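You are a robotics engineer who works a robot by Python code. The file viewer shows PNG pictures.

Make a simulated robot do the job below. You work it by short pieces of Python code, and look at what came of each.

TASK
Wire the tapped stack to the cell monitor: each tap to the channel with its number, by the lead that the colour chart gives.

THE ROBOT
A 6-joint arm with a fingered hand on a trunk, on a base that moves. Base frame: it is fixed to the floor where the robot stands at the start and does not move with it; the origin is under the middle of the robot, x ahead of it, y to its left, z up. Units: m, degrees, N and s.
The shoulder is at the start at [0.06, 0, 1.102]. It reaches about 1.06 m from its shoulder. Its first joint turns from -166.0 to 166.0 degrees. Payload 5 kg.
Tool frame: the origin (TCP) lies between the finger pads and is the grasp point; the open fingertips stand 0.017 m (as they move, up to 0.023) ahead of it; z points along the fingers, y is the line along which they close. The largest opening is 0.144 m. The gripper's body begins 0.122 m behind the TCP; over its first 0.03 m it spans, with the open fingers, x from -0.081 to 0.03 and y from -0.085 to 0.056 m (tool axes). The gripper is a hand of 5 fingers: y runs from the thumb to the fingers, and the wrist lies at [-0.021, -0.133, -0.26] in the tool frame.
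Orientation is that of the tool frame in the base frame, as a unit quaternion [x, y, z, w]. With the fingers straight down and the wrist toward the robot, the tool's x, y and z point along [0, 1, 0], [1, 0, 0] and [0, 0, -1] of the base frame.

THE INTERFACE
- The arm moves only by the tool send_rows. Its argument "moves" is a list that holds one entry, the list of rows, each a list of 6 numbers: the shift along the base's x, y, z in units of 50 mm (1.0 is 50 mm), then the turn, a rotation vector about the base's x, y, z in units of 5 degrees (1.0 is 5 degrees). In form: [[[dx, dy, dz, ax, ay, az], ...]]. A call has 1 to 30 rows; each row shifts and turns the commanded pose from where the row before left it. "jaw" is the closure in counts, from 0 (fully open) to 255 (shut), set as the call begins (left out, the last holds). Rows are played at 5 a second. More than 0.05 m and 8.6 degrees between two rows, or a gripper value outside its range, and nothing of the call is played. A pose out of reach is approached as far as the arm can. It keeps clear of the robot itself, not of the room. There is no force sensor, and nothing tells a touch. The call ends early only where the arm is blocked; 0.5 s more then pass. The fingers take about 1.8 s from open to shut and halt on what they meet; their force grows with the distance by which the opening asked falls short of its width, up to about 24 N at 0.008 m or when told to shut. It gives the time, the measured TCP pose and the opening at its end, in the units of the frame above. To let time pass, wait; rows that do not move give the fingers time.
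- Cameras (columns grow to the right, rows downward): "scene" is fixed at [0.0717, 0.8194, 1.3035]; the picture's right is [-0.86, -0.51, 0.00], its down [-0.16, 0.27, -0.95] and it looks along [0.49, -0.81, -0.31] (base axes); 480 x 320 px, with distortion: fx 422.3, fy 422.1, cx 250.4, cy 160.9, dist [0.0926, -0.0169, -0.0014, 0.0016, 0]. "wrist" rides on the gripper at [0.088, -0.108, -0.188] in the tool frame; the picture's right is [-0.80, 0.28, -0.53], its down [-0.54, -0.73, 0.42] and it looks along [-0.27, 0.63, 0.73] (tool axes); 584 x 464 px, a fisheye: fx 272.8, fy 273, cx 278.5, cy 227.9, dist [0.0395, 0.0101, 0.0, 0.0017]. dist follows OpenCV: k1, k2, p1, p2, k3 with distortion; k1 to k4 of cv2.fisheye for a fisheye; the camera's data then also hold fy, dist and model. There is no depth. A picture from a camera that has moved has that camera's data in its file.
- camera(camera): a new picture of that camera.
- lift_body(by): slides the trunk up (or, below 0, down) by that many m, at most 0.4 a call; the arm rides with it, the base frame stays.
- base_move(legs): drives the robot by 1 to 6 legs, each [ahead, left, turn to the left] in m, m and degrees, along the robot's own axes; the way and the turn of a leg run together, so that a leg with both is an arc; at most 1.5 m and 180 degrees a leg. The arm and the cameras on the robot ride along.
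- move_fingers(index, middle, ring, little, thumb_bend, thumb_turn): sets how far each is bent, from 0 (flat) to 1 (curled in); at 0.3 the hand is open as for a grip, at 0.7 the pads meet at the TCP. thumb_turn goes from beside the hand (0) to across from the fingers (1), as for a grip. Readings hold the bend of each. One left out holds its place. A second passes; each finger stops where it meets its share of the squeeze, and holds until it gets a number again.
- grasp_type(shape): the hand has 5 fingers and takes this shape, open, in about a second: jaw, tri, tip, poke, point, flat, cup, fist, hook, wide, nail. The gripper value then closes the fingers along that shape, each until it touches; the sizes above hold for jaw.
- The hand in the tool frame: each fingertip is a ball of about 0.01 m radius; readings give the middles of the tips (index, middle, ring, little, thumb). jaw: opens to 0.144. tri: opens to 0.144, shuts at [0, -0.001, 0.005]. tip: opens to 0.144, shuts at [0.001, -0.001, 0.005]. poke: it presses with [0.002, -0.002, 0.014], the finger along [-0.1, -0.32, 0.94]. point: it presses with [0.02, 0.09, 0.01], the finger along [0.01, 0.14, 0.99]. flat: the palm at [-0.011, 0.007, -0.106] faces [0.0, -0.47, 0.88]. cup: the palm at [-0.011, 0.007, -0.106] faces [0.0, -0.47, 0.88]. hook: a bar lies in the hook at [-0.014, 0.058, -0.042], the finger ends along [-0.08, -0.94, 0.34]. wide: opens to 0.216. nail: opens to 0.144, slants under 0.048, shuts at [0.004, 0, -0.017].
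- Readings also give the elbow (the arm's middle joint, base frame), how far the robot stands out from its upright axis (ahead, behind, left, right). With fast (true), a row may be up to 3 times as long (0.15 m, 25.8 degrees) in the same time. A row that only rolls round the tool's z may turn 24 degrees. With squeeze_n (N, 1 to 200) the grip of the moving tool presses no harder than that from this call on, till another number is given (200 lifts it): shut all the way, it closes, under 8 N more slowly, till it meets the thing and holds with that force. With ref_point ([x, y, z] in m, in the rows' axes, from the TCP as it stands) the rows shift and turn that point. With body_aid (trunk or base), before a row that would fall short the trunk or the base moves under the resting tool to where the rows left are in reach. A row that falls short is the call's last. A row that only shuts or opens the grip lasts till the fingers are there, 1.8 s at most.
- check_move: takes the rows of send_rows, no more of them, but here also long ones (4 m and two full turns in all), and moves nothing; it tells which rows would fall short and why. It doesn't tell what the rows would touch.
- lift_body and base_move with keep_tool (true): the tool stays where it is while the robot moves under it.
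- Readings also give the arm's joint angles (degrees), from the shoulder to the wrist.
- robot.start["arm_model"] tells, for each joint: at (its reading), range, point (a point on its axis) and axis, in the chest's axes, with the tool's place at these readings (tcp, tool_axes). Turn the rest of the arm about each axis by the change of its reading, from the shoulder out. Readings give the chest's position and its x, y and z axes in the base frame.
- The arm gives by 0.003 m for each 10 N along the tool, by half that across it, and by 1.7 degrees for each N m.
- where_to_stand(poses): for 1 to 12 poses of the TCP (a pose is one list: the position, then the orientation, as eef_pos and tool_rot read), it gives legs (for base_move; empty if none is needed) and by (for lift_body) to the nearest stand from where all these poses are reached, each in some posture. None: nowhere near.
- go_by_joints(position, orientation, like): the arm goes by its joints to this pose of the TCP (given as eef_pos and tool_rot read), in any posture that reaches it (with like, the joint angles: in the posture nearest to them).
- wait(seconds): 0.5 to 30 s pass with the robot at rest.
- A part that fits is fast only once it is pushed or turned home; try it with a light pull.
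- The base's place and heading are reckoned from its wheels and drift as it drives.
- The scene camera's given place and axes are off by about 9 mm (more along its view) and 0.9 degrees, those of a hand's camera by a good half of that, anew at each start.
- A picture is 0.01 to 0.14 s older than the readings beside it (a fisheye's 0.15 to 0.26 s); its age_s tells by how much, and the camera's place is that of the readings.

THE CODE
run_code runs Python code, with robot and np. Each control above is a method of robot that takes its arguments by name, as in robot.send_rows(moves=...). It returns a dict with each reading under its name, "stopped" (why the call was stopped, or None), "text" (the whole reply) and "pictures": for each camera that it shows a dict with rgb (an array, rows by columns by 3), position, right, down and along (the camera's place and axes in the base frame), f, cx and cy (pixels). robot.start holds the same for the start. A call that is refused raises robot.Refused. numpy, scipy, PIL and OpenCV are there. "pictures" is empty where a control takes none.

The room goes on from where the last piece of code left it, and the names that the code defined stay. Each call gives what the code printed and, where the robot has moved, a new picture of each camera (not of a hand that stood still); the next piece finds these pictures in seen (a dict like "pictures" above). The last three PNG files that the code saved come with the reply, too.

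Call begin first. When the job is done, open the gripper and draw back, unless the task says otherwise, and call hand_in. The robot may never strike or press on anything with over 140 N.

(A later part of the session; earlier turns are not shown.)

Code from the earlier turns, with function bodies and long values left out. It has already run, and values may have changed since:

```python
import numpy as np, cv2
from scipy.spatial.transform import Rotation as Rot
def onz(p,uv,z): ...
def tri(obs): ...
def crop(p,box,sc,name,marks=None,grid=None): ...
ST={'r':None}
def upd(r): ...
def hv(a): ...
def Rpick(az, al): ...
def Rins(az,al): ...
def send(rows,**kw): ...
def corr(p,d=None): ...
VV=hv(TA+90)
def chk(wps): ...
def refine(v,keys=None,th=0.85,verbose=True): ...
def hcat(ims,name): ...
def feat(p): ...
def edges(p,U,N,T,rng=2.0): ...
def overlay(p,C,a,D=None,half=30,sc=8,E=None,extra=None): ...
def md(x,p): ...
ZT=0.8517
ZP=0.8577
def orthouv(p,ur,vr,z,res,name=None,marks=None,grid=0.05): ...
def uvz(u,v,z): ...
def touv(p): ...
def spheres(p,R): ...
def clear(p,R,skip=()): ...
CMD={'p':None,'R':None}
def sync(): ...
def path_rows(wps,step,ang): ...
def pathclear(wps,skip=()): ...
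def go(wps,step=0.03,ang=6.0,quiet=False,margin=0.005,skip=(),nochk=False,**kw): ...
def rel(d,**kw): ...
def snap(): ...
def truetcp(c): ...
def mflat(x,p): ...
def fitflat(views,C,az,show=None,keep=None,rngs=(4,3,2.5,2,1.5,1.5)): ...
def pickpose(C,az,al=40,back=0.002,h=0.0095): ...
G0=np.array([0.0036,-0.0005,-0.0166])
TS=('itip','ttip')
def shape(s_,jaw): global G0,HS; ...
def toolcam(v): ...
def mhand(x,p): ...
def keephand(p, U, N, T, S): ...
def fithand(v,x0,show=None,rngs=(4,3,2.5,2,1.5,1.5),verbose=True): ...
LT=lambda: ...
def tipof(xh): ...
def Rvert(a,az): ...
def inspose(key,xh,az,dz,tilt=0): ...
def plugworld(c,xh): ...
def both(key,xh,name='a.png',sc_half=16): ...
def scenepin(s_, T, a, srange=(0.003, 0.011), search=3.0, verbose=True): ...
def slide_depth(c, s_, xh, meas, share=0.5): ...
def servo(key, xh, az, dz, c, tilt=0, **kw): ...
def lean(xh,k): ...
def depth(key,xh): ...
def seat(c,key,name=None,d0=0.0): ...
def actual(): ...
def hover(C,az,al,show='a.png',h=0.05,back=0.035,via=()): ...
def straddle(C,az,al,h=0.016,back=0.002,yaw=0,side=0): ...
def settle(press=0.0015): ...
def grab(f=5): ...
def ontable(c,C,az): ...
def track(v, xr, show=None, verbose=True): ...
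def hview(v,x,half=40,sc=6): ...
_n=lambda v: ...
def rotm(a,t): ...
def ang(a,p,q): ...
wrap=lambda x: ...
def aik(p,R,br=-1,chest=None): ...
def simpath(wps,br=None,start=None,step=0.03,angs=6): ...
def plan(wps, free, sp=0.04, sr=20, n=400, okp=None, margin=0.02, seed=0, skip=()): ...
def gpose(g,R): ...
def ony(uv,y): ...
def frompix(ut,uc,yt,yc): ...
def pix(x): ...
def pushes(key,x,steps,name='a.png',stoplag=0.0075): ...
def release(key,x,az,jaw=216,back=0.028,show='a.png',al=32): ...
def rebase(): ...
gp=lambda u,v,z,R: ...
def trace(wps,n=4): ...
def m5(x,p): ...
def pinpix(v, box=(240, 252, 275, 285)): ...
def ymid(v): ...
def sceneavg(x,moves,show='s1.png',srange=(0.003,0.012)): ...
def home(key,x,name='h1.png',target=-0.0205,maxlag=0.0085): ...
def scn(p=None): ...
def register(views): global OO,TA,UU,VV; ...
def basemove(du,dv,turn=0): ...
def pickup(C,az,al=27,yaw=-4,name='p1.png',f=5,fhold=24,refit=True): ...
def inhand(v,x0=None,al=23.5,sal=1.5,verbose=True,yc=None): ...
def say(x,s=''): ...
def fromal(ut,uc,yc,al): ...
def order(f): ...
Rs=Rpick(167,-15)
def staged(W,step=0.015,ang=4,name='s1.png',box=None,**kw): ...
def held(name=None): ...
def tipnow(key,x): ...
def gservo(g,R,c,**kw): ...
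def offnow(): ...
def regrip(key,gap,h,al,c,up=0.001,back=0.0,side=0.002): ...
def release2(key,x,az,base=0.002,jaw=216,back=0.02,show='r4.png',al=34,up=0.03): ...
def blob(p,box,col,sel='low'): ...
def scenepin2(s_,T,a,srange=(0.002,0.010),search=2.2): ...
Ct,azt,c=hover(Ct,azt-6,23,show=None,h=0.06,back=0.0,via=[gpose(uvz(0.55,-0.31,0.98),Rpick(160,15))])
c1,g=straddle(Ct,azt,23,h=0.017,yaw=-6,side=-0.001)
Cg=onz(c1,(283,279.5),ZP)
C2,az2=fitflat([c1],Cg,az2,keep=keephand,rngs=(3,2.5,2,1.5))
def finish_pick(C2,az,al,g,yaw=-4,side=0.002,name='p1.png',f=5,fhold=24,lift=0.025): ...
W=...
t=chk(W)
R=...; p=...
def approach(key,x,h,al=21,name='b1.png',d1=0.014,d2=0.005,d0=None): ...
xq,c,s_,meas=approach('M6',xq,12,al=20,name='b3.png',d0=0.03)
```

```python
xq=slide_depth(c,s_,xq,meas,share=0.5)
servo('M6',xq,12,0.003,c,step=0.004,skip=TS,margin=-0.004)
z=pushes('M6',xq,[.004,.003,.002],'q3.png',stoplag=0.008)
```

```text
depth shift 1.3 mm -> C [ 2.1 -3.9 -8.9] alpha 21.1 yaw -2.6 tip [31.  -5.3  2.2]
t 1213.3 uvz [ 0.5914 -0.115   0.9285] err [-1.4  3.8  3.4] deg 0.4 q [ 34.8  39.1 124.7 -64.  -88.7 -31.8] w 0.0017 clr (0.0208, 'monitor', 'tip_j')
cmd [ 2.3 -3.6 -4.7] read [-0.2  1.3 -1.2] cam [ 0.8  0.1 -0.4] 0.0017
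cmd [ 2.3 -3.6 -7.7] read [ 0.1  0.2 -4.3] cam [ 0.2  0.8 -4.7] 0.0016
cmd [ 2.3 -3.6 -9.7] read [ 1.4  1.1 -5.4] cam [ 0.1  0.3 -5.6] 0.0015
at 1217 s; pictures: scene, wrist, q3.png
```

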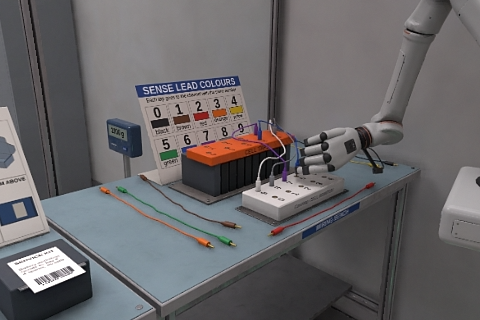

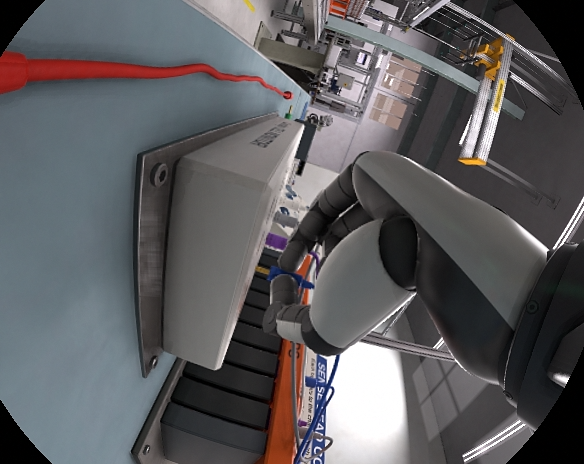

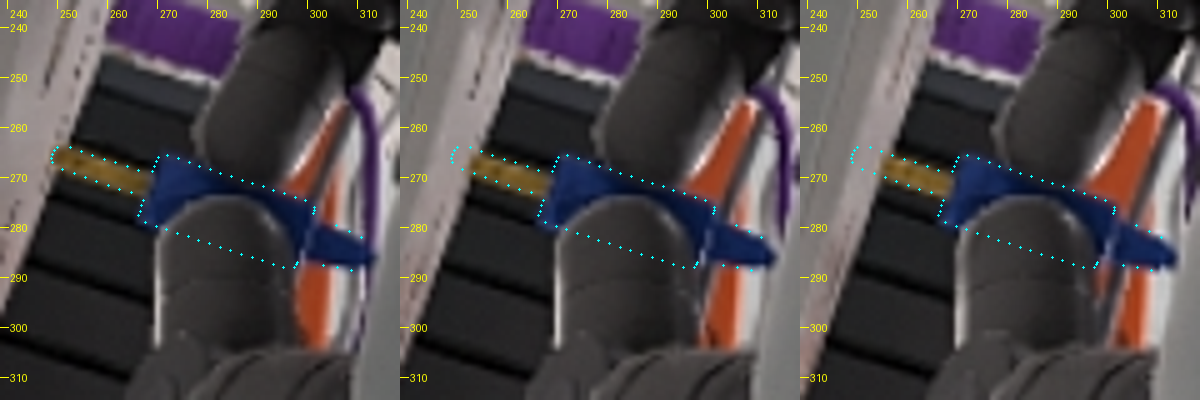

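```python
def retilt(x,h,pitch,roll):
    # turn the hand about the plug's middle; the plug stays in the socket
    Rw=Rot.from_rotvec(hv(h+90)*pitch-hv(h)*roll,degrees=True).as_matrix(); R0=CMD['R']; C=CMD['p']+R0@x[:3]; R1=Rw@R0
    a=R1.T@R0@mhand(x,0)[1]; x2=np.r_[x[:3],np.arctan2(a[2],a[0]),np.arcsin(a[1])]
    go([(C-R1@x[:3],R1)],ang=1.0,skip=TS,nochk=True,margin=-0.015,quiet=True); say(x2); return x2
xq=retilt(xq,12,2.5,2.0); c=tipnow('M6',xq); print(touv(c['position']))
z=home('M6',xq,'h4.png',maxlag=0.0115)
```

```text
plug C [ 2.1 -3.9 -8.9] alpha 23.5 yaw -0.6 tip [30.5 -4.2  3.4] r -8.5 px [[249.3, 265.0], [283.7, 276.9]] 
cam [-0.6 -0.7 -7.8] read [ 1.2  0.6 -7.4]
[ 0.4446 -0.3087  0.9117]
cmd [  2.3  -3.6 -13.7] read [ 0.9  0.8 -8.6] cam [ 0.6  0.9 -8.8] 0.002
cmd [  2.3  -3.6 -17.7] read [  0.5   1.7 -13.4] cam [  0.6   0.9 -13.7] 0.0018
cmd [  2.3  -3.6 -20.2] read [  0.8   1.3 -15.1] cam [ -0.    1.2 -14.7] 0.0018
cmd [  2.3  -3.6 -22.7] read [  0.7  -0.1 -16.6] cam [ -0.2   0.7 -15.7] 0.0018
cmd [  2.3  -3.6 -25.2] read [ -0.    0.6 -19.2] cam [ -0.4   1.2 -18.5] 0.0018
at 1227 s; pictures: scene, wrist, h4.png
```

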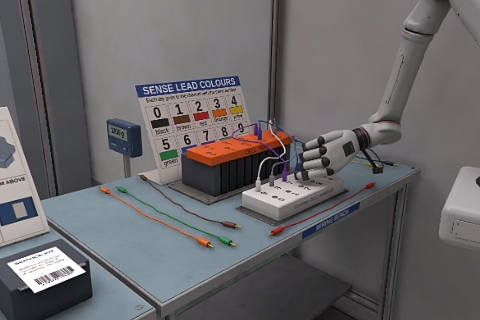

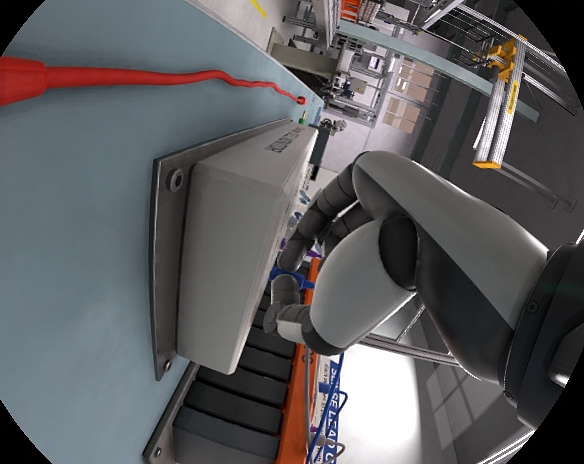

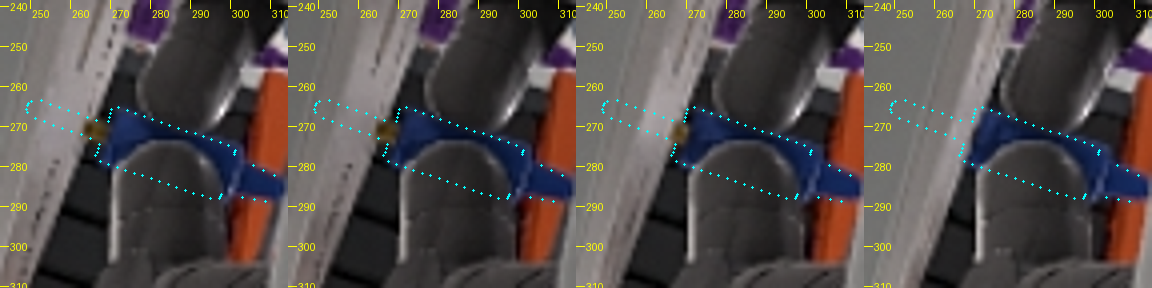

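```python
z=pushes('M6',xq,[.002],'q4.png',stoplag=0.011)
c=release2('M6',xq,12,base=0.003,show='r6.png')
```

```text
cmd [  2.3  -3.6 -27.2] read [  0.4   1.7 -19. ] cam [ -0.3   0.2 -20.3] 0.002
cmd [  2.3  -3.6 -27.2] read [  0.4   1.7 -19. ] cam [ -0.3   0.2 -20.3] 0.002
t 1234.6 uvz [ 0.5674 -0.1247  0.9493] err [-1.6  4.9  3.7] deg 0.5 q [ 33.6  26.9 127.2 -79.3 -77.  -17.7] w 0.0231 clr (0.0276, 'monitor', 'idip')
refine 5 rms 0.03 [ 0.3  0.7 -0.6] [-0.04  0.05  0.05]
M6 gap mm -0.2 res 0.27
at 1235 s; pictures: scene, wrist, q4.png, r6.png
```

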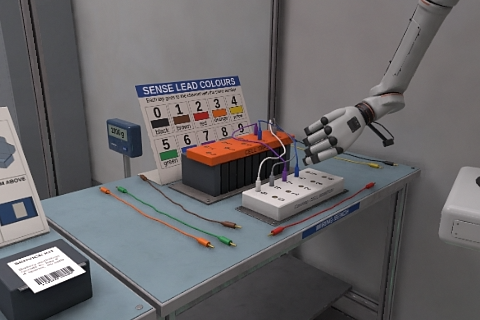

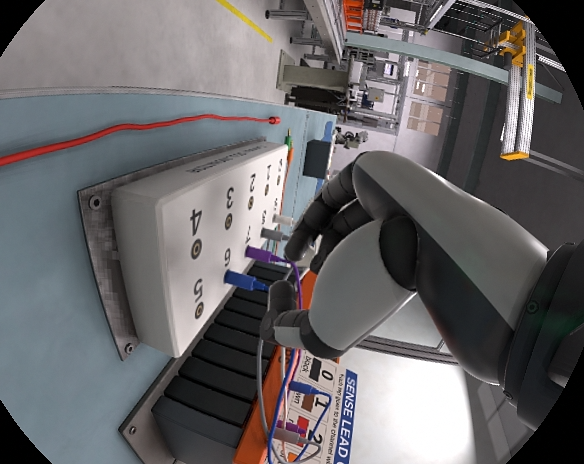

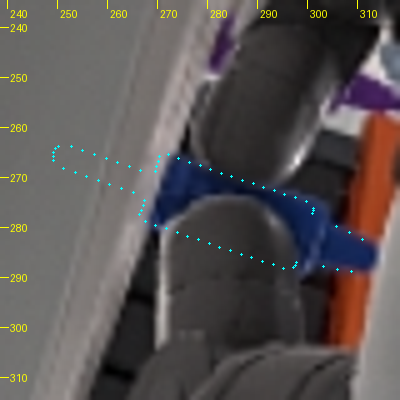

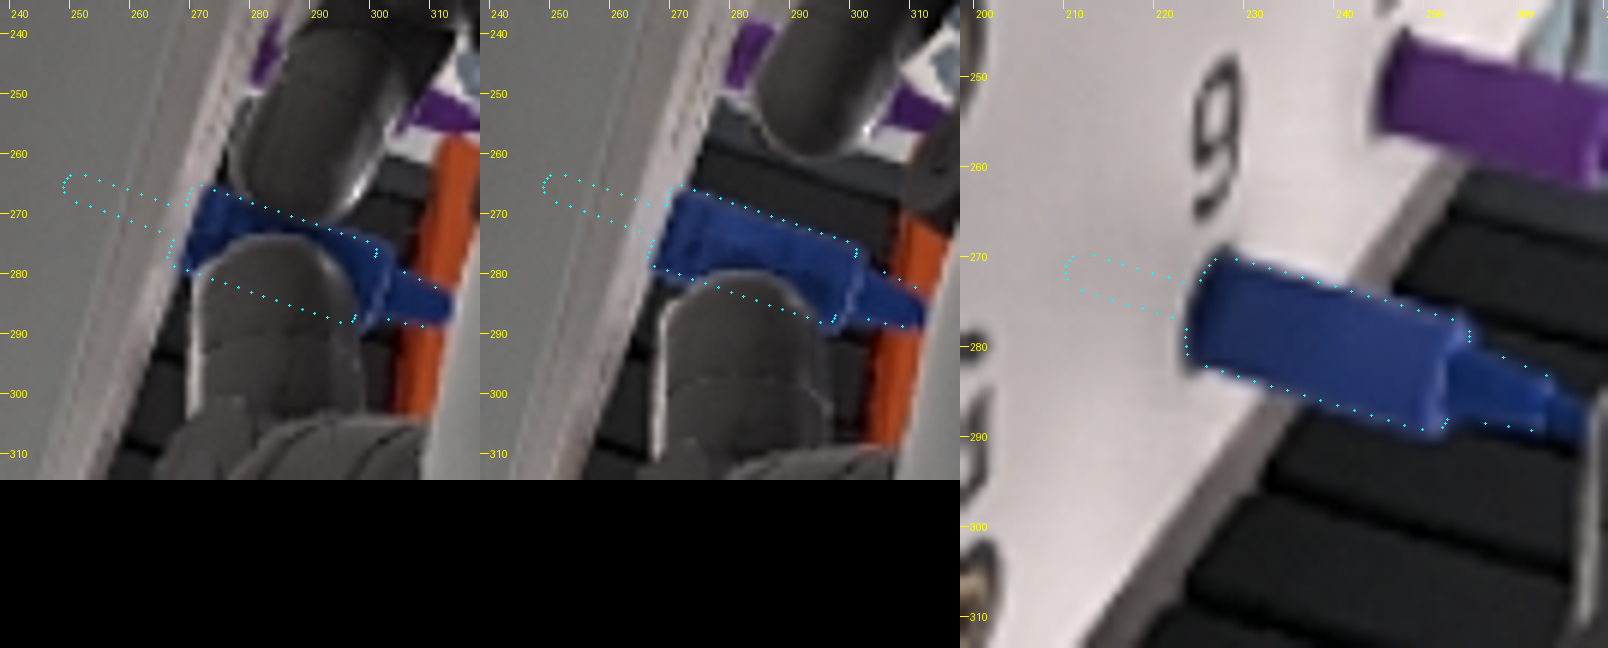

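```python
g=CMD['p']+CMD['R']@G0
go([gpose(g-hv(0)*0.04+[0,0,0.02],Rins(12,38))],step=0.015,skip=TS,margin=0)
go([gpose(uvz(0.56,-0.12,1.10),Rins(0,65)),gpose(uvz(0.68,-0.05,1.15),Rs)],step=0.025)
v1=snap(); c1=refine(v1)
orthouv(c1,(0.5,0.87),(-0.30,0.10),0.978,0.0005,'o2.png',grid=0.05)
for az_,al_ in[(77,0),(77,10),(77,20),(90,10),(100,10),(-103,0)]:
    for vv in(0.256,0.33):
        p,R=gpose(uvz(0.527,vv,ZT+0.0115),Rpick(az_,al_)); q=aik(p,R); print(az_,al_,vv,None if q is None else np.round(q),clear(p,R,TS)[:2])
```

```text
t 1236.4 uvz [ 0.5289 -0.1336  0.9694] err [-0.6  5.2  4.9] deg 0.3 q [ 35.7  19.3 132.2 -85.1 -76.6 -11.6] w 0.0231 clr (0.0547, 'monitor', 'idip')
t 1240.0 uvz [ 0.6867 -0.0453  1.1395] err [-0.1  4.3  4.6] deg 0.4 q [  12.2   23.7   82.9 -117.2  -76.7   91.7] w 0.0231 clr (0.0836, 'monitor', 'itip')
refine 12 rms 0.06 [-1.4 -0.4  0.6] [-0.06 -0.02  0.02]
77 0 0.256 [-38.  40. 103. 119. -35. -59.] [(0.0079, 'table', 'idip'), (0.094, 'mflange', 'lpip')]
77 0 0.33 [-43.  47.  90. 131. -41. -66.] [(0.0079, 'table', 'idip'), (0.1614, 'kit', 'imcp')]
77 10 0.256 [-35.  38. 110.  95. -24. -38.] [(0.008, 'table', 'idip'), (0.0824, 'mflange', 'lpip')]
77 10 0.33 [-40.  44.  98. 114. -28. -51.] [(0.008, 'table', 'idip'), (0.1526, 'mflange', 'lpip')]
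77 20 0.256 [-32.  37. 115.  55. -20.   3.] [(0.0079, 'table', 'idip'), (0.0726, 'monitor', 'lmcp')]
77 20 0.33 [-38.  42. 104.  80. -20. -18.] [(0.0079, 'table', 'idip'), (0.1376, 'mflange', 'lmcp')]
90 10 0.256 [-31.  37. 111.  70. -14. -31.] [(0.008, 'table', 'idip'), (0.0926, 'mflange', 'lpip')]
90 10 0.33 [-37.  43. 100. 100. -17. -56.] [(0.008, 'table', 'idip'), (0.1566, 'plate', 'lpip')]
100 10 0.256 [-28.  37. 111.  30.  -8.  -5.] [(0.008, 'table', 'idip'), (0.1026, 'mflange', 'lpip')]
100 10 0.33 [-34.  42. 100.  87.  -8. -58.] [(0.008, 'table', 'idip'), (0.1538, 'kit', 'ipip')]
-103 0 0.256 [ -25.   80.   26. -111. -129.   83.] [(0.0079, 'table', 'idip'), (0.0803, 'cover', 'cam')]
-103 0 0.33 None [(0.0079, 'table', 'idip'), (0.1085, 'kit', 'lmcp')]
at 1241 s; pictures: scene, wrist, o2.png
```

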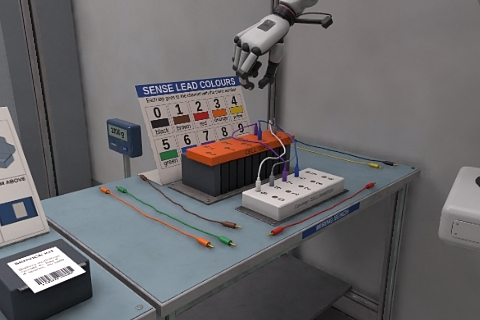

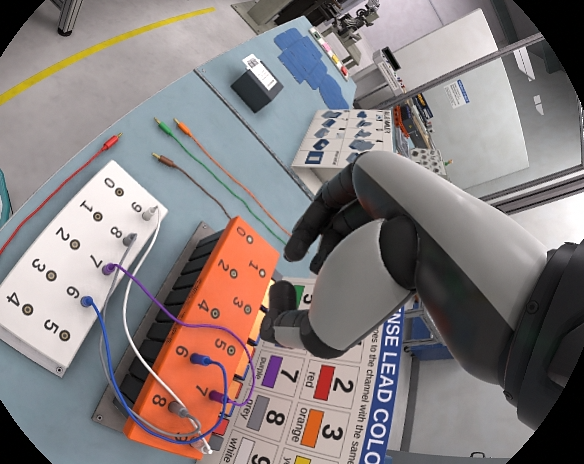

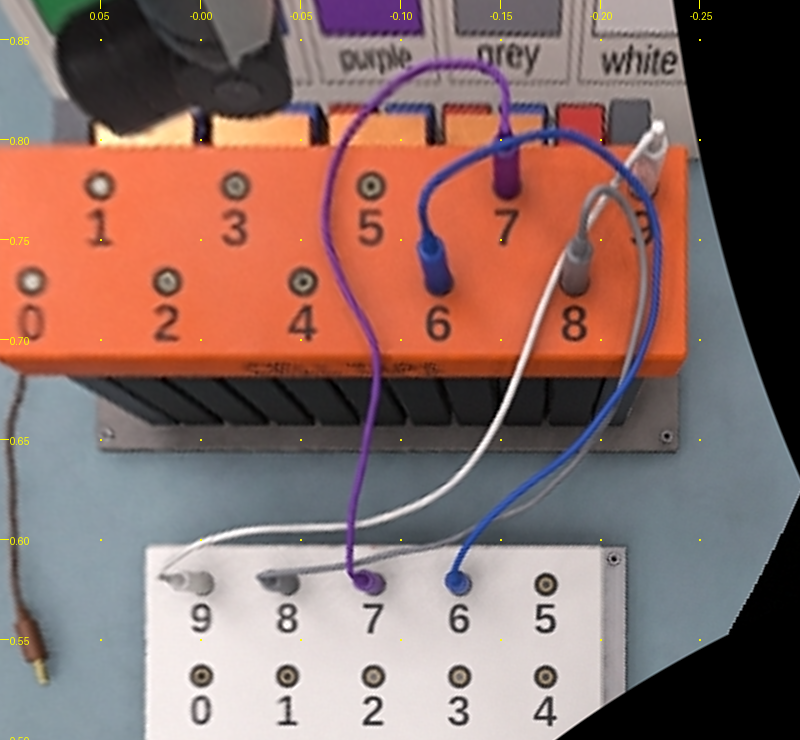

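```python
r=upd(robot.grasp_type(shape='poke')); print(r['fingertips'])
FT=np.array(r['fingertips'][0]); Rk=Rpick(167,0)
def fpose(f,R): return (np.array(f)-R@FT,R)
go([fpose(uvz(0.56,0.20,1.06),Rk),fpose(uvz(0.53,0.2555,0.91),Rk)],step=0.025)
v=snap(); c=refine(v)
orthouv(c,(0.44,0.70),(0.10,0.40),ZP,0.0004,'o5.png',grid=0.02)
```

```text
[[0.0011, 0.0084, 0.0067], [-0.0126, -0.0046, -0.0607], [-0.0351, -0.0096, -0.0743], [-0.0543, -0.0123, -0.0815], [0.013, -0.0012, -0.0556]]
t 1247.0 uvz [0.5295 0.2513 0.9204] err [-0.7  4.5  3.7] deg 0.5 q [ -18.6   37.7   93.9 -114.7  -47.3   94. ] w 0.0 clr (0.0705, 'table', 'itip')
no sockets
at 1248 s; pictures: scene, wrist, o5.png
```

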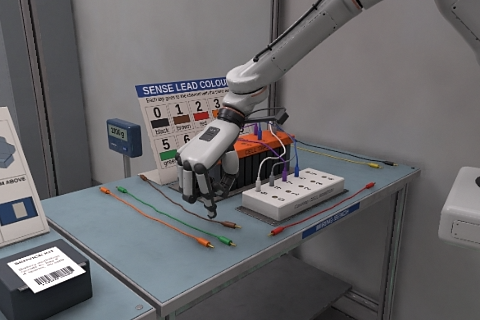

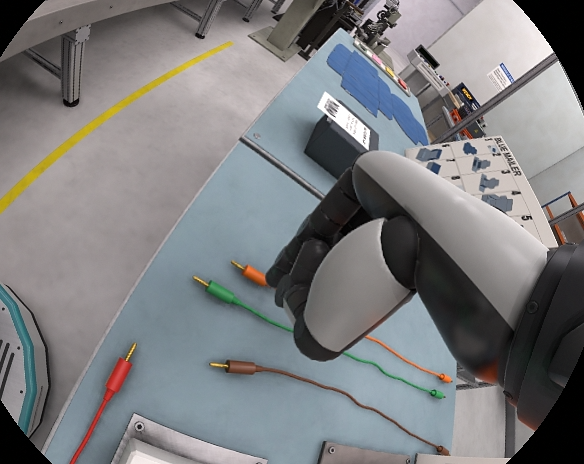

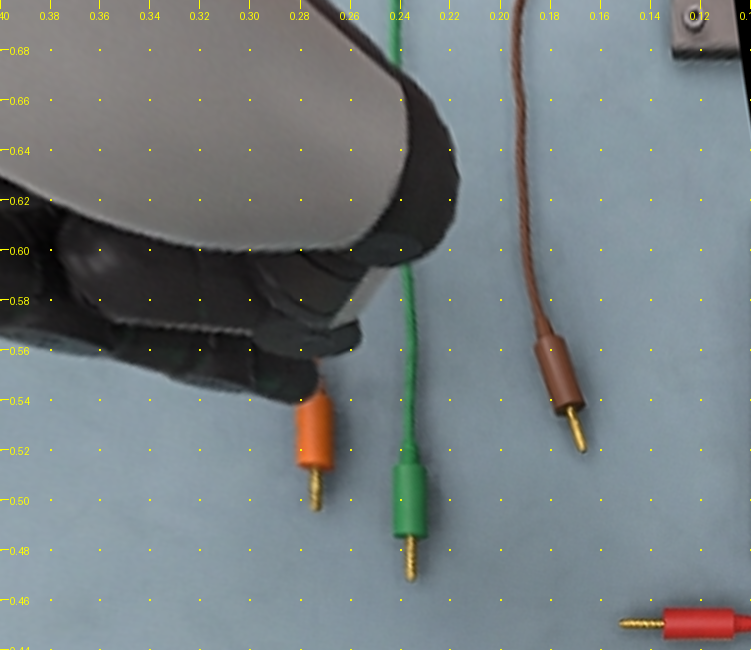

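```python
FT=np.array(ST['r']['fingertips'][0]); print(FT)
def fservo(f,R,c,**kw):
    tp,tR=truetcp(c); return go([(np.array(f)-R@FT+(CMD['p']-tp),R@tR.T@CMD['R'])],**kw)
def ftip(c):
    tp,tR=truetcp(c); return np.round(touv(tp+tR@FT)-[0,0,ZT],4)
fservo(uvz(0.536,0.2535,ZT+0.024),Rk,c,step=0.012,skip=TS); c=corr(snap()); print(ftip(c))
fservo(uvz(0.536,0.2535,ZT+0.012),Rk,c,step=0.005,skip=TS); c=corr(snap()); print(ftip(c))
ims=[crop(c,(190,200,340,350),4,None)]
for k in range(2):
    rel(VV*0.033,step=0.006,skip=TS); c=corr(snap()); ims.append(crop(c,(190,200,340,350),4,None)); print(ftip(c))
rel(-VV*0.006+[0,0,0.012],step=0.005,skip=TS,quiet=True); rel(-VV*0.04+[0,0,0.05],step=0.015,skip=TS,quiet=True)
hcat(ims,'z5.png'); c=corr(snap())
orthouv(c,(0.44,0.70),(0.10,0.40),ZP,0.0004,'o6.png',grid=0.02)
```

```text
[0.0042 0.0003 0.0037]
t 1248.9 uvz [0.5398 0.252  0.8781] err [-1.3  3.4  3.6] deg 0.9 q [ -18.2   43.    91.6 -112.4  -45.1   89.7] w 0.0 clr (0.0358, 'table', 'idip')
[0.5351 0.2526 0.0227]
t 1250.4 uvz [0.5405 0.2543 0.8683] err [-1.1  4.9  4.4] deg 0.5 q [ -18.4   44.1   91.6 -111.8  -43.7   88.3] w 0.0 clr (0.0251, 'table', 'idip')
[0.5356 0.2554 0.0125]
t 1252.4 uvz [0.5414 0.2881 0.867 ] err [-0.1  5.4  3.1] deg 0.5 q [ -21.1   46.3   87.4 -113.6  -43.1   92.5] w 0.0 clr (0.0251, 'table', 'idip')
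[0.5348 0.2874 0.0117]
t 1254.6 uvz [0.5396 0.3203 0.8681] err [-1.9  5.1  4.2] deg 0.6 q [ -23.7   48.9   82.6 -115.9  -42.9   97.4] w 0.0 clr (0.0251, 'table', 'idip')
[0.5356 0.3214 0.0117]
at 1258 s; pictures: scene, wrist, z5.png, o6.png
```

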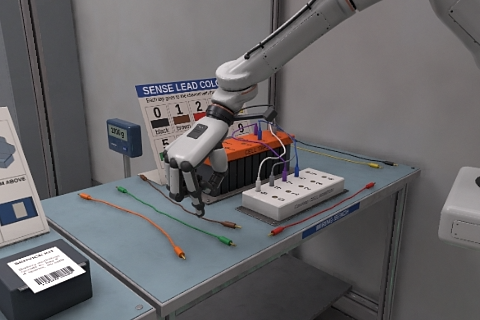

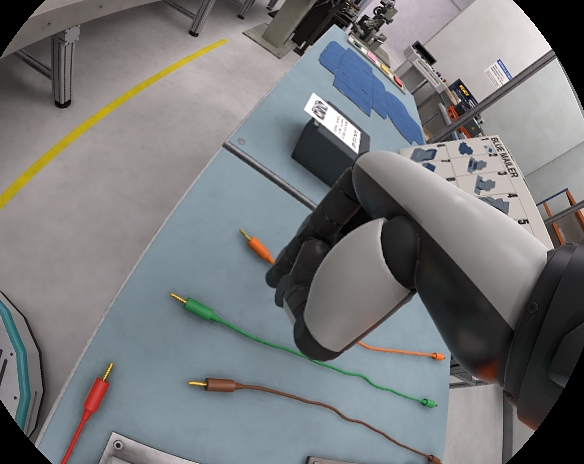

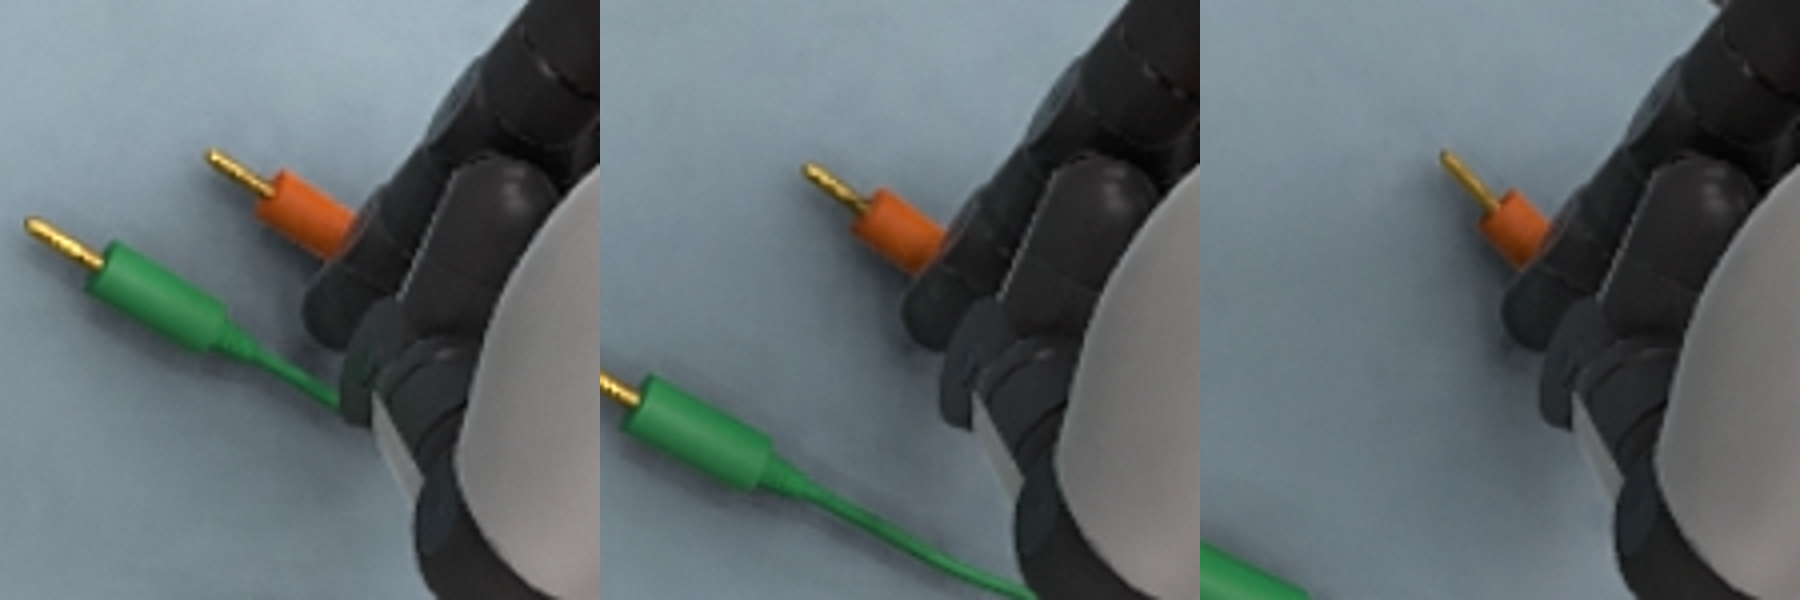

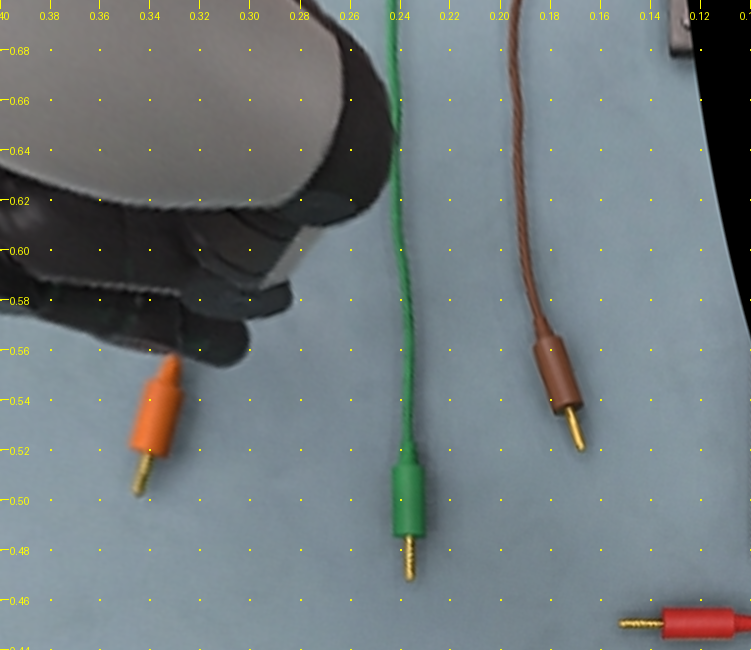

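```python
rel([0,0,0.02],quiet=True); shape('nail',215)
Cg,azg,c=hover(uvz(0.50,0.236,ZP),167,27,show=None,h=0.045,back=0.03)
xe=pickup(Cg,azg,27,name='p5.png')
```

```text
nail 0.0226 [0.0022, 0.0223, -0.0145] [0.0029, -0.0229, -0.0189]
t 1264.6 uvz [0.5253 0.2416 0.8957] err [-1.2  5.4  3.4] deg 0.4 q [ -13.    57.1   68.9 -108.   -81.5  123.5] w 0.0224 clr (0.0463, 'table', 'itip')
no sockets
flat fit uv [0.4983 0.2362 0.8577] az 167.7 med res 0.14
straddle: G-plug along,side,height mm [-2.3  0.9 17.8]
flat fit uv [0.4982 0.236  0.8577] az 168.5 med res 0.34
G height 17.9 -> 9.2
closed 0.0074 [0.0054, 0.0113, -0.0158] [0.0031, -0.0174, -0.0164]
t 1274.4 uvz [0.4978 0.2388 0.8682] err [1.2 5.6 4.3] deg 0.6 q [ -13.5   54.2   79.2 -106.9  -72.6  116. ] w 0.0045 clr (0.0111, 'table', 'rpip')
plug C [  4.1  -2.4 -10.4] alpha 23.4 yaw -5.4 tip [32.4 -5.3  1.9] r -10.6 px [[247.8, 264.3], [283.2, 273.8]] res 0.23 w 0.0045
at 1275 s; pictures: scene, wrist, p5.png
```

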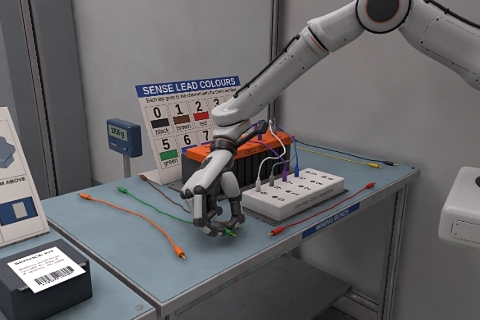

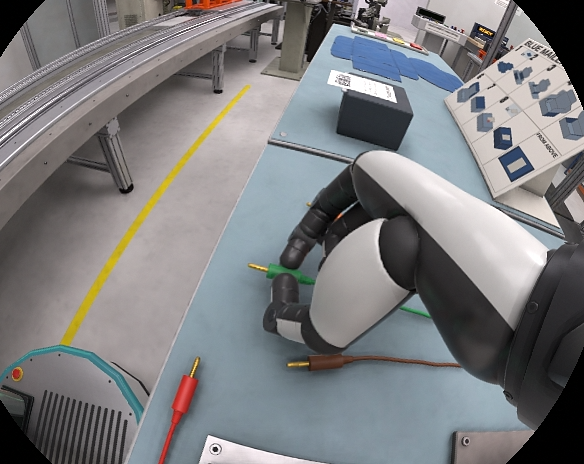

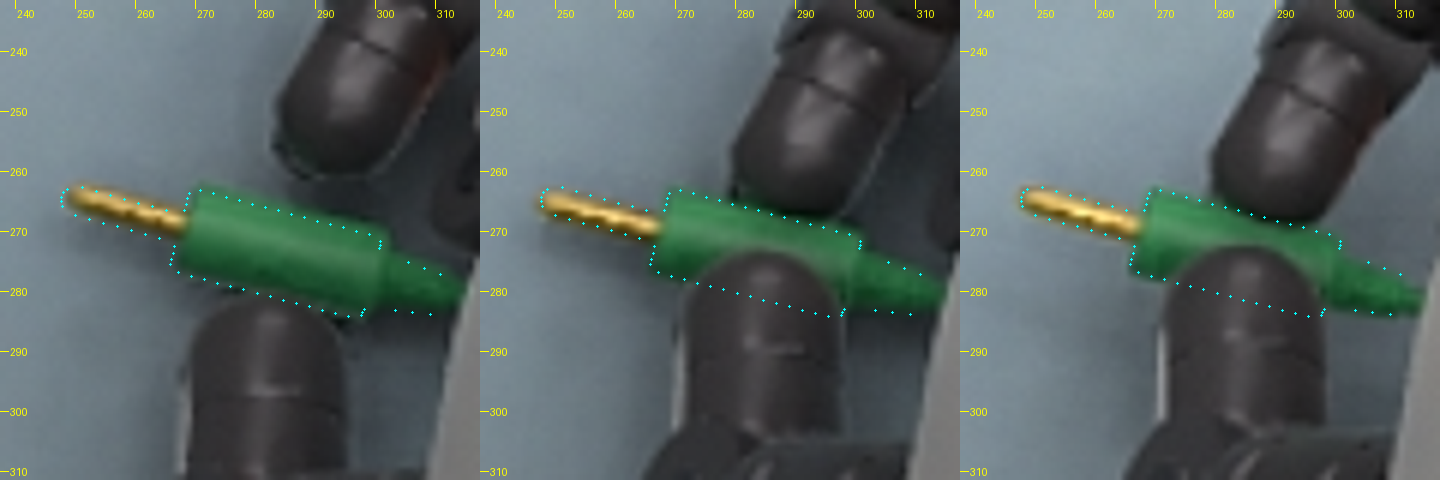

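```python
W=[gpose(uvz(0.52,0.24,0.98),Rins(-8,100)),gpose(uvz(0.58,0.24,1.12),Rins(5,70)),gpose(uvz(0.62,0.24,1.26),Rins(10,48)),gpose(uvz(0.585,0.22,1.39),Rins(8,40))]
W1=[gpose(uvz(0.545,-0.05,1.40),Rins(-10,44)),gpose(uvz(0.53,-0.2,1.385),Rins(-15,44)),gpose(uvz(0.478,-0.36,1.32),Rins(-22,42))]
t=chk(W+W1); print(t,pathclear(W+W1,TS))
if t.startswith('every'):
    staged(W,step=0.015,name=None); robot.wait(seconds=1)
    go(W1,step=0.014,ang=3,skip=TS); held()
    robot.wait(seconds=4); v=snap(); s_=scn(); xe=inhand(v,xe,al=22)
```

```text
every row is in reach (0.0417, 'table', 'tip_j')
t 1276.9 uvz [0.5182 0.2465 0.9665] err [-1.   6.3  3.5] deg 0.8 q [ -16.5   40.    83.7 -115.3  -68.2  110.1] w 0.0045 clr (0.0417, 'table', 'tip_j')
t 1279.9 uvz [0.5874 0.2486 1.1095] err [0.2 5.4 3.9] deg 0.1 q [ -16.6   24.6   86.5 -120.4  -59.5   87.5] w 0.0045 clr (0.1428, 'table', 'idip')
t 1283.2 uvz [0.6304 0.2501 1.2536] err [-1.   4.5  3.5] deg 0.5 q [ -14.6   15.4   85.1 -116.   -55.7   70.4] w 0.0045 clr (0.1964, 'cover', 'tip_j')
t 1286.8 uvz [0.5954 0.2286 1.3854] err [-2.7  3.4  3.3] deg 0.5 q [ -15.4    3.7   84.5 -120.7  -56.8   77.7] w 0.0045 clr (0.3068, 'chartL', 'idip')
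t 1300.1 uvz [ 0.4898 -0.357   1.3154] err [-1.7  5.2  3.8] deg 0.5 q [ 62.6 -14.3 112.  -91.3 -99.8  54.5] w 0.0044 clr (0.0991, 'wall', 'wrist')
plug C [ 4.2 -2.  -8.7] alpha 21.9 yaw 2.4 tip [32.9 -0.7  2.9] r -9.9 px [[248.7, 260.1], [282.2, 274.0]] res 0.27 w 0.0044
at 1307 s; pictures: scene, wrist
```

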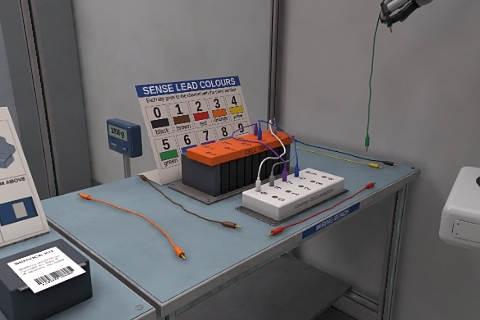

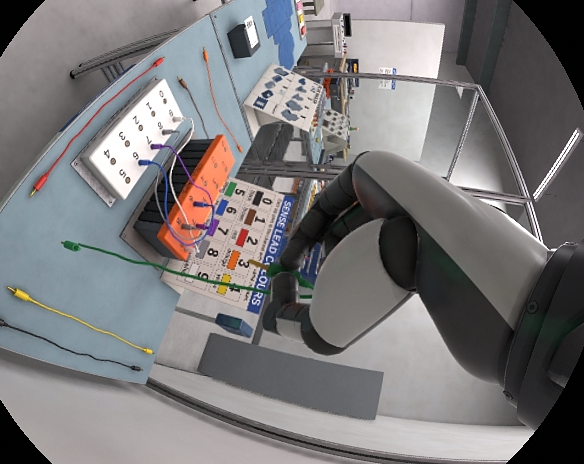

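```python
def tailpos(col,bw=(20,200,140,290),bs=(335,120,395,165)):
    v=snap(); c=refine(v,verbose=False); s_=scn(); ub=blob(c,bw,col); us=blob(s_,bs,col)
    if ub is None or us is None: print('not found',ub,us); return None
    P,e=tri([(c,ub),(s_,us)]); print('tail',np.round(touv(P),3),ub,us); return touv(P)
P=tailpos([30,95,50])
```

```text
tail [ 0.521 -0.365  0.969] (np.float64(76.3), np.float64(243.6)) (np.float64(362.0), np.float64(140.5))
at 1309 s; pictures: scene, wrist
```

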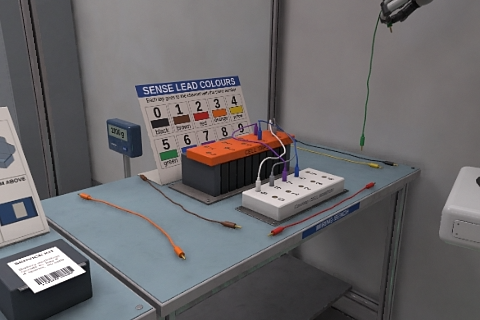

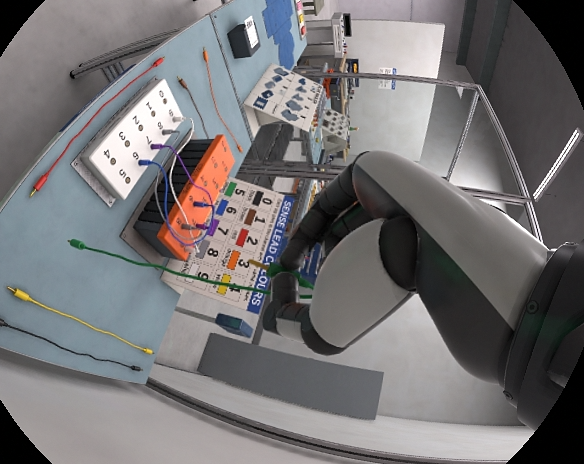

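```python
W2=[gpose(uvz(0.478,-0.365,1.228),Rins(-22,42)),gpose(uvz(0.55,-0.36,1.16),Rins(-20,36)),gpose(uvz(0.58,-0.33,1.11),Rins(-16,30)),gpose(uvz(0.58,-0.24,1.05),Rins(0,24)),gpose(uvz(0.575,-0.185,0.99),Rins(12,22))]
t=chk(W2); print(t,pathclear(W2,TS))
if t.startswith('every'):
    staged(W2,step=0.01,ang=3,name=None)
    v=snap(); xe=inhand(v,xe,al=20.5)
    p,R=inspose('M5',xe,12,-0.02); print(np.round(aik(p,R)),clear(p,R,TS)[:4])
    xe,c,s_,meas=approach('M5',xe,12,al=20.5,name='b4.png',d0=0.03)
```

```text
every row is in reach (0.0845, 'monitor', 'idip')
t 1311.8 uvz [ 0.4906 -0.3633  1.221 ] err [-1.2  3.8  1.4] deg 0.4 q [ 63.  -11.  122.2 -93.  -91.   38.8] w 0.0044 clr (0.0941, 'wall', 'wrist')
t 1314.6 uvz [ 0.5639 -0.3576  1.1545] err [-0.7  4.   1.3] deg 0.2 q [ 56.6   0.6 123.5 -86.9 -78.9  18.5] w 0.0044 clr (0.0943, 'wall', 'wrist')
t 1317.1 uvz [ 0.5939 -0.3268  1.1078] err [-1.5  3.9  3. ] deg 0.4 q [ 52.6   7.7 126.2 -78.3 -76.8   1.4] w 0.0044 clr (0.0993, 'wall', 'wrist')
t 1320.3 uvz [ 0.594  -0.2306  1.0484] err [-0.9  5.4  1.9] deg 0.5 q [ 46.3  18.3 127.7 -72.9 -85.6 -14.7] w 0.0044 clr (0.1176, 'wall', 'wrist')
t 1322.9 uvz [ 0.5882 -0.1737  0.9881] err [-0.9  4.1  1. ] deg 0.2 q [ 41.7  29.8 123.6 -74.  -90.3 -22.3] w 0.0044 clr (0.0845, 'monitor', 'idip')
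plug C [ 5.2 -2.8 -9.9] alpha 20.5 yaw -0.5 tip [34.2 -3.1  0.9] r -12.2 px [[247.4, 260.8], [281.7, 273.8]] res 0.26 w 0.0044
[ 42.  43. 120. -70. -90. -33.] [(0.0054, 'monitor', 'idip'), (0.018, 'table', 'cam'), (0.0454, 'mflange', 'idip'), (0.0902, 'plate', 'tip_j')]
t 1327.6 uvz [ 0.593  -0.1678  0.9341] err [-0.   6.3  0.7] deg 0.3 q [ 41.1  38.6 121.2 -72.3 -89.1 -31.5] w 0.004 clr (0.0291, 'monitor', 'idip')
plug C [ 5.8 -2.5 -9. ] alpha 20.3 yaw 0.7 tip [34.8 -2.1  1.7] r -11.7 px [[246.8, 259.8], [280.7, 273.4]] res 0.17 w 0.004
no sockets
tip-socket uvz mm [-0.29 -0.22  5.42] tilt uv deg [ 0.2 -0.8] w 0.004
camera uvz [ 0.453 -0.367  0.922]
scene pin offset px 0.70 (contrast 30.2)
at 1329 s; pictures: scene, wrist, b4.png
```

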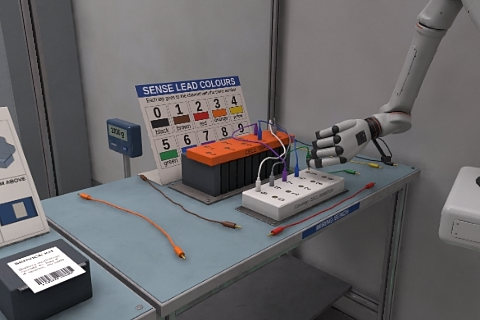

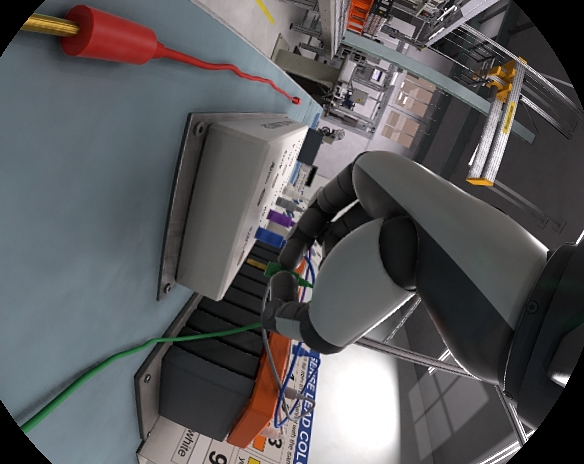

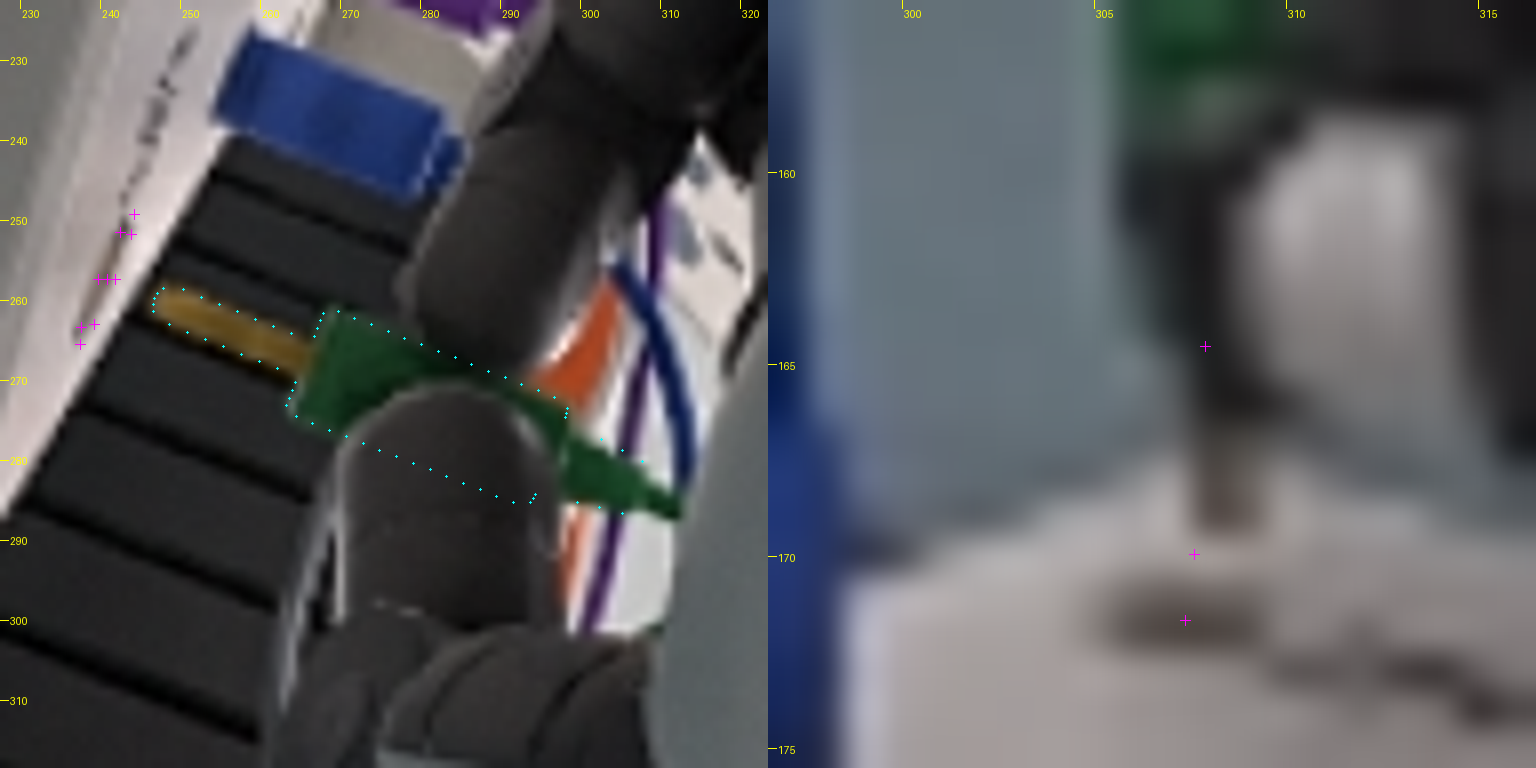

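```python
xe=slide_depth(c,s_,xe,meas,share=0.5)
servo('M5',xe,12,0.003,c,step=0.004,skip=TS,margin=-0.004)
c,s_=both('M5',xe,'b5.png',sc_half=10); T,a=plugworld(c,xe); meas=scenepin2(s_,T,a,(0.001,0.006))
```

```text
depth shift -2.3 mm -> C [  6.   -3.1 -10. ] alpha 18.4 yaw -0.3 tip [35.4 -3.2 -0.2]
t 1329.4 uvz [ 0.5935 -0.1694  0.9333] err [-1.1  4.5  1.9] deg 0.4 q [ 41.7  40.6 121.3 -68.9 -92.1 -32.7] w 0.0038 clr (0.0275, 'monitor', 'idip')
no sockets
tip-socket uvz mm [ 0.26 -1.4   3.28] tilt uv deg [0.3 0.1] w 0.0038
scene pin offset px -0.60 (contrast 37.4)
at 1330 s; pictures: scene, wrist, b5.png
```

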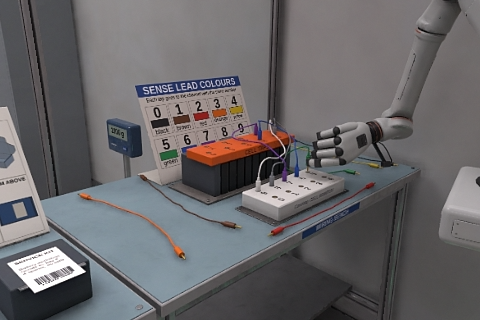

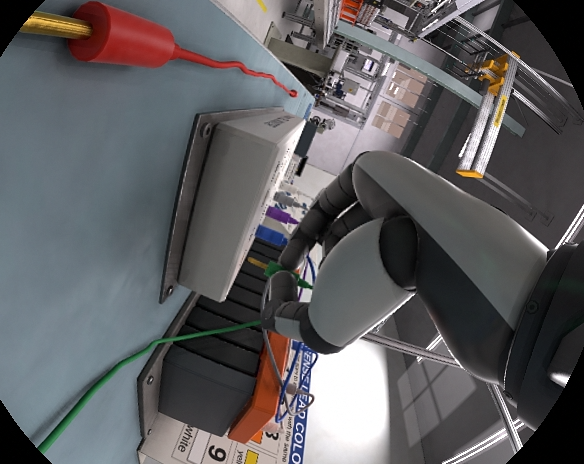

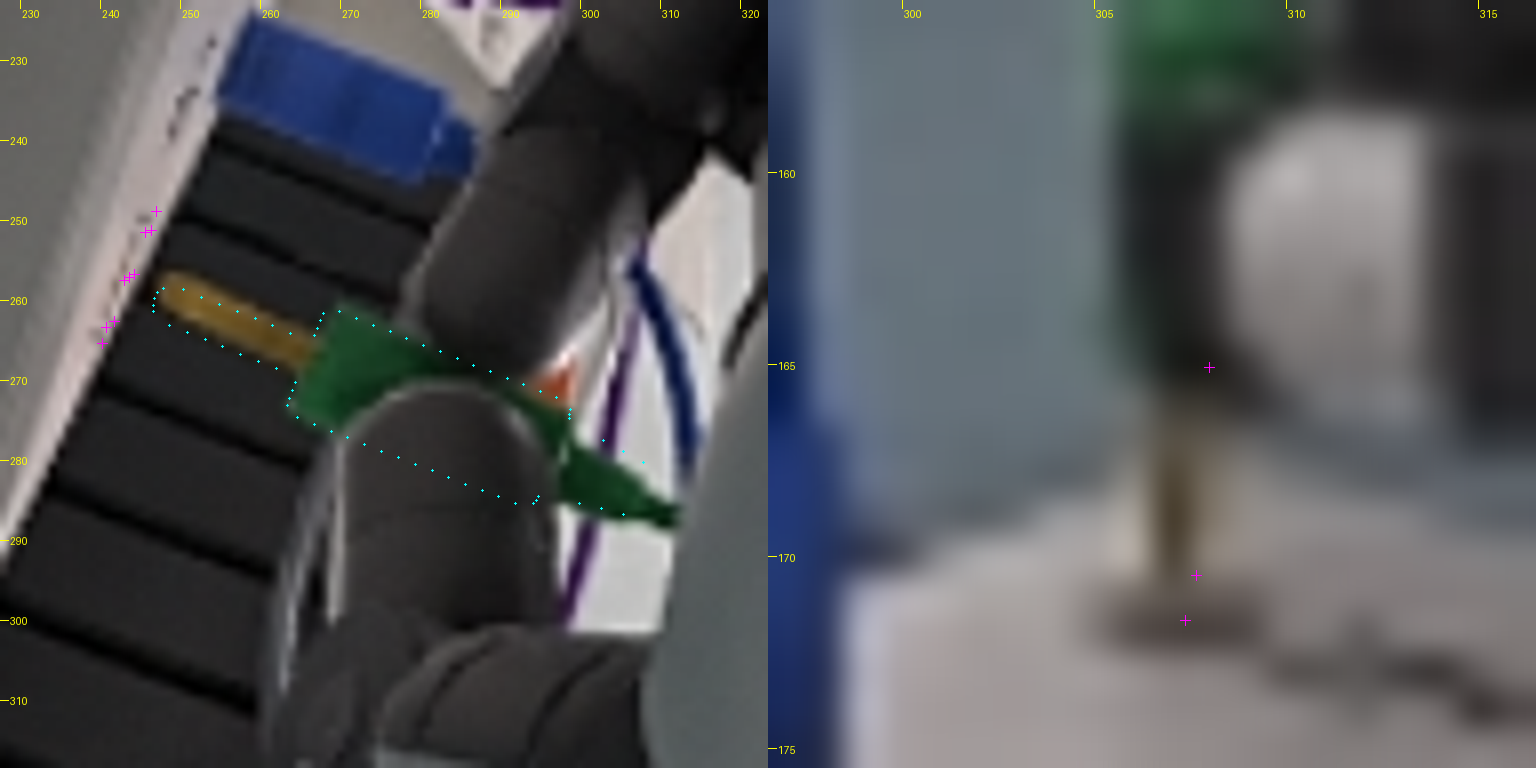

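```python
z=pushes('M5',xe,[.004,.003,.002],'q5.png',stoplag=0.007)
if z<-0.0035:
    xe=retilt(xe,12,2.0,0.0)
    z=home('M5',xe,'h5.png',maxlag=0.0105)
```

```text
cmd [ 2.3 -5.3 -2.1] read [-0.3  0.5 -0.4] cam [ 1.  -0.9  0.3] 0.0038
cmd [ 2.3 -5.3 -5.1] read [ 0.6 -0.1 -2.4] cam [ 0.1 -0.4 -1.6] 0.0044
cmd [ 2.3 -5.3 -7.1] read [ 1.5  0.1 -4.7] cam [-0.   0.8 -5. ] 0.0044
plug C [  6.   -3.1 -10. ] alpha 20.4 yaw -0.3 tip [35.  -3.2  0.8] r -12.7 px [[246.6, 260.4], [281.0, 273.5]] 
cmd [  2.3  -5.3 -11.1] read [  0.4  -1.4 -10.7] cam [-0.9  0.7 -9.4] 0.003
cmd [  2.3  -5.3 -15.1] read [  0.1  -0.4 -12.1] cam [ -0.5  -0.2 -11.5] 0.0032
cmd [  2.3  -5.3 -17.6] read [  0.7  -0.2 -12.4] cam [  0.6  -0.1 -13.4] 0.0032
cmd [  2.3  -5.3 -20.1] read [ -0.2  -0.7 -15.8] cam [ -0.1   0.1 -15.8] 0.0034
cmd [  2.3  -5.3 -22.6] read [ -1.5  -0.9 -16.6] cam [ -0.9  -1.  -16.6] 0.0038
cmd [  2.3  -5.3 -25.1] read [  0.9  -0.6 -19.2] cam [ -1.1  -1.5 -19.5] 0.0036
at 1344 s; pictures: scene, wrist, q5.png, h5.png
```

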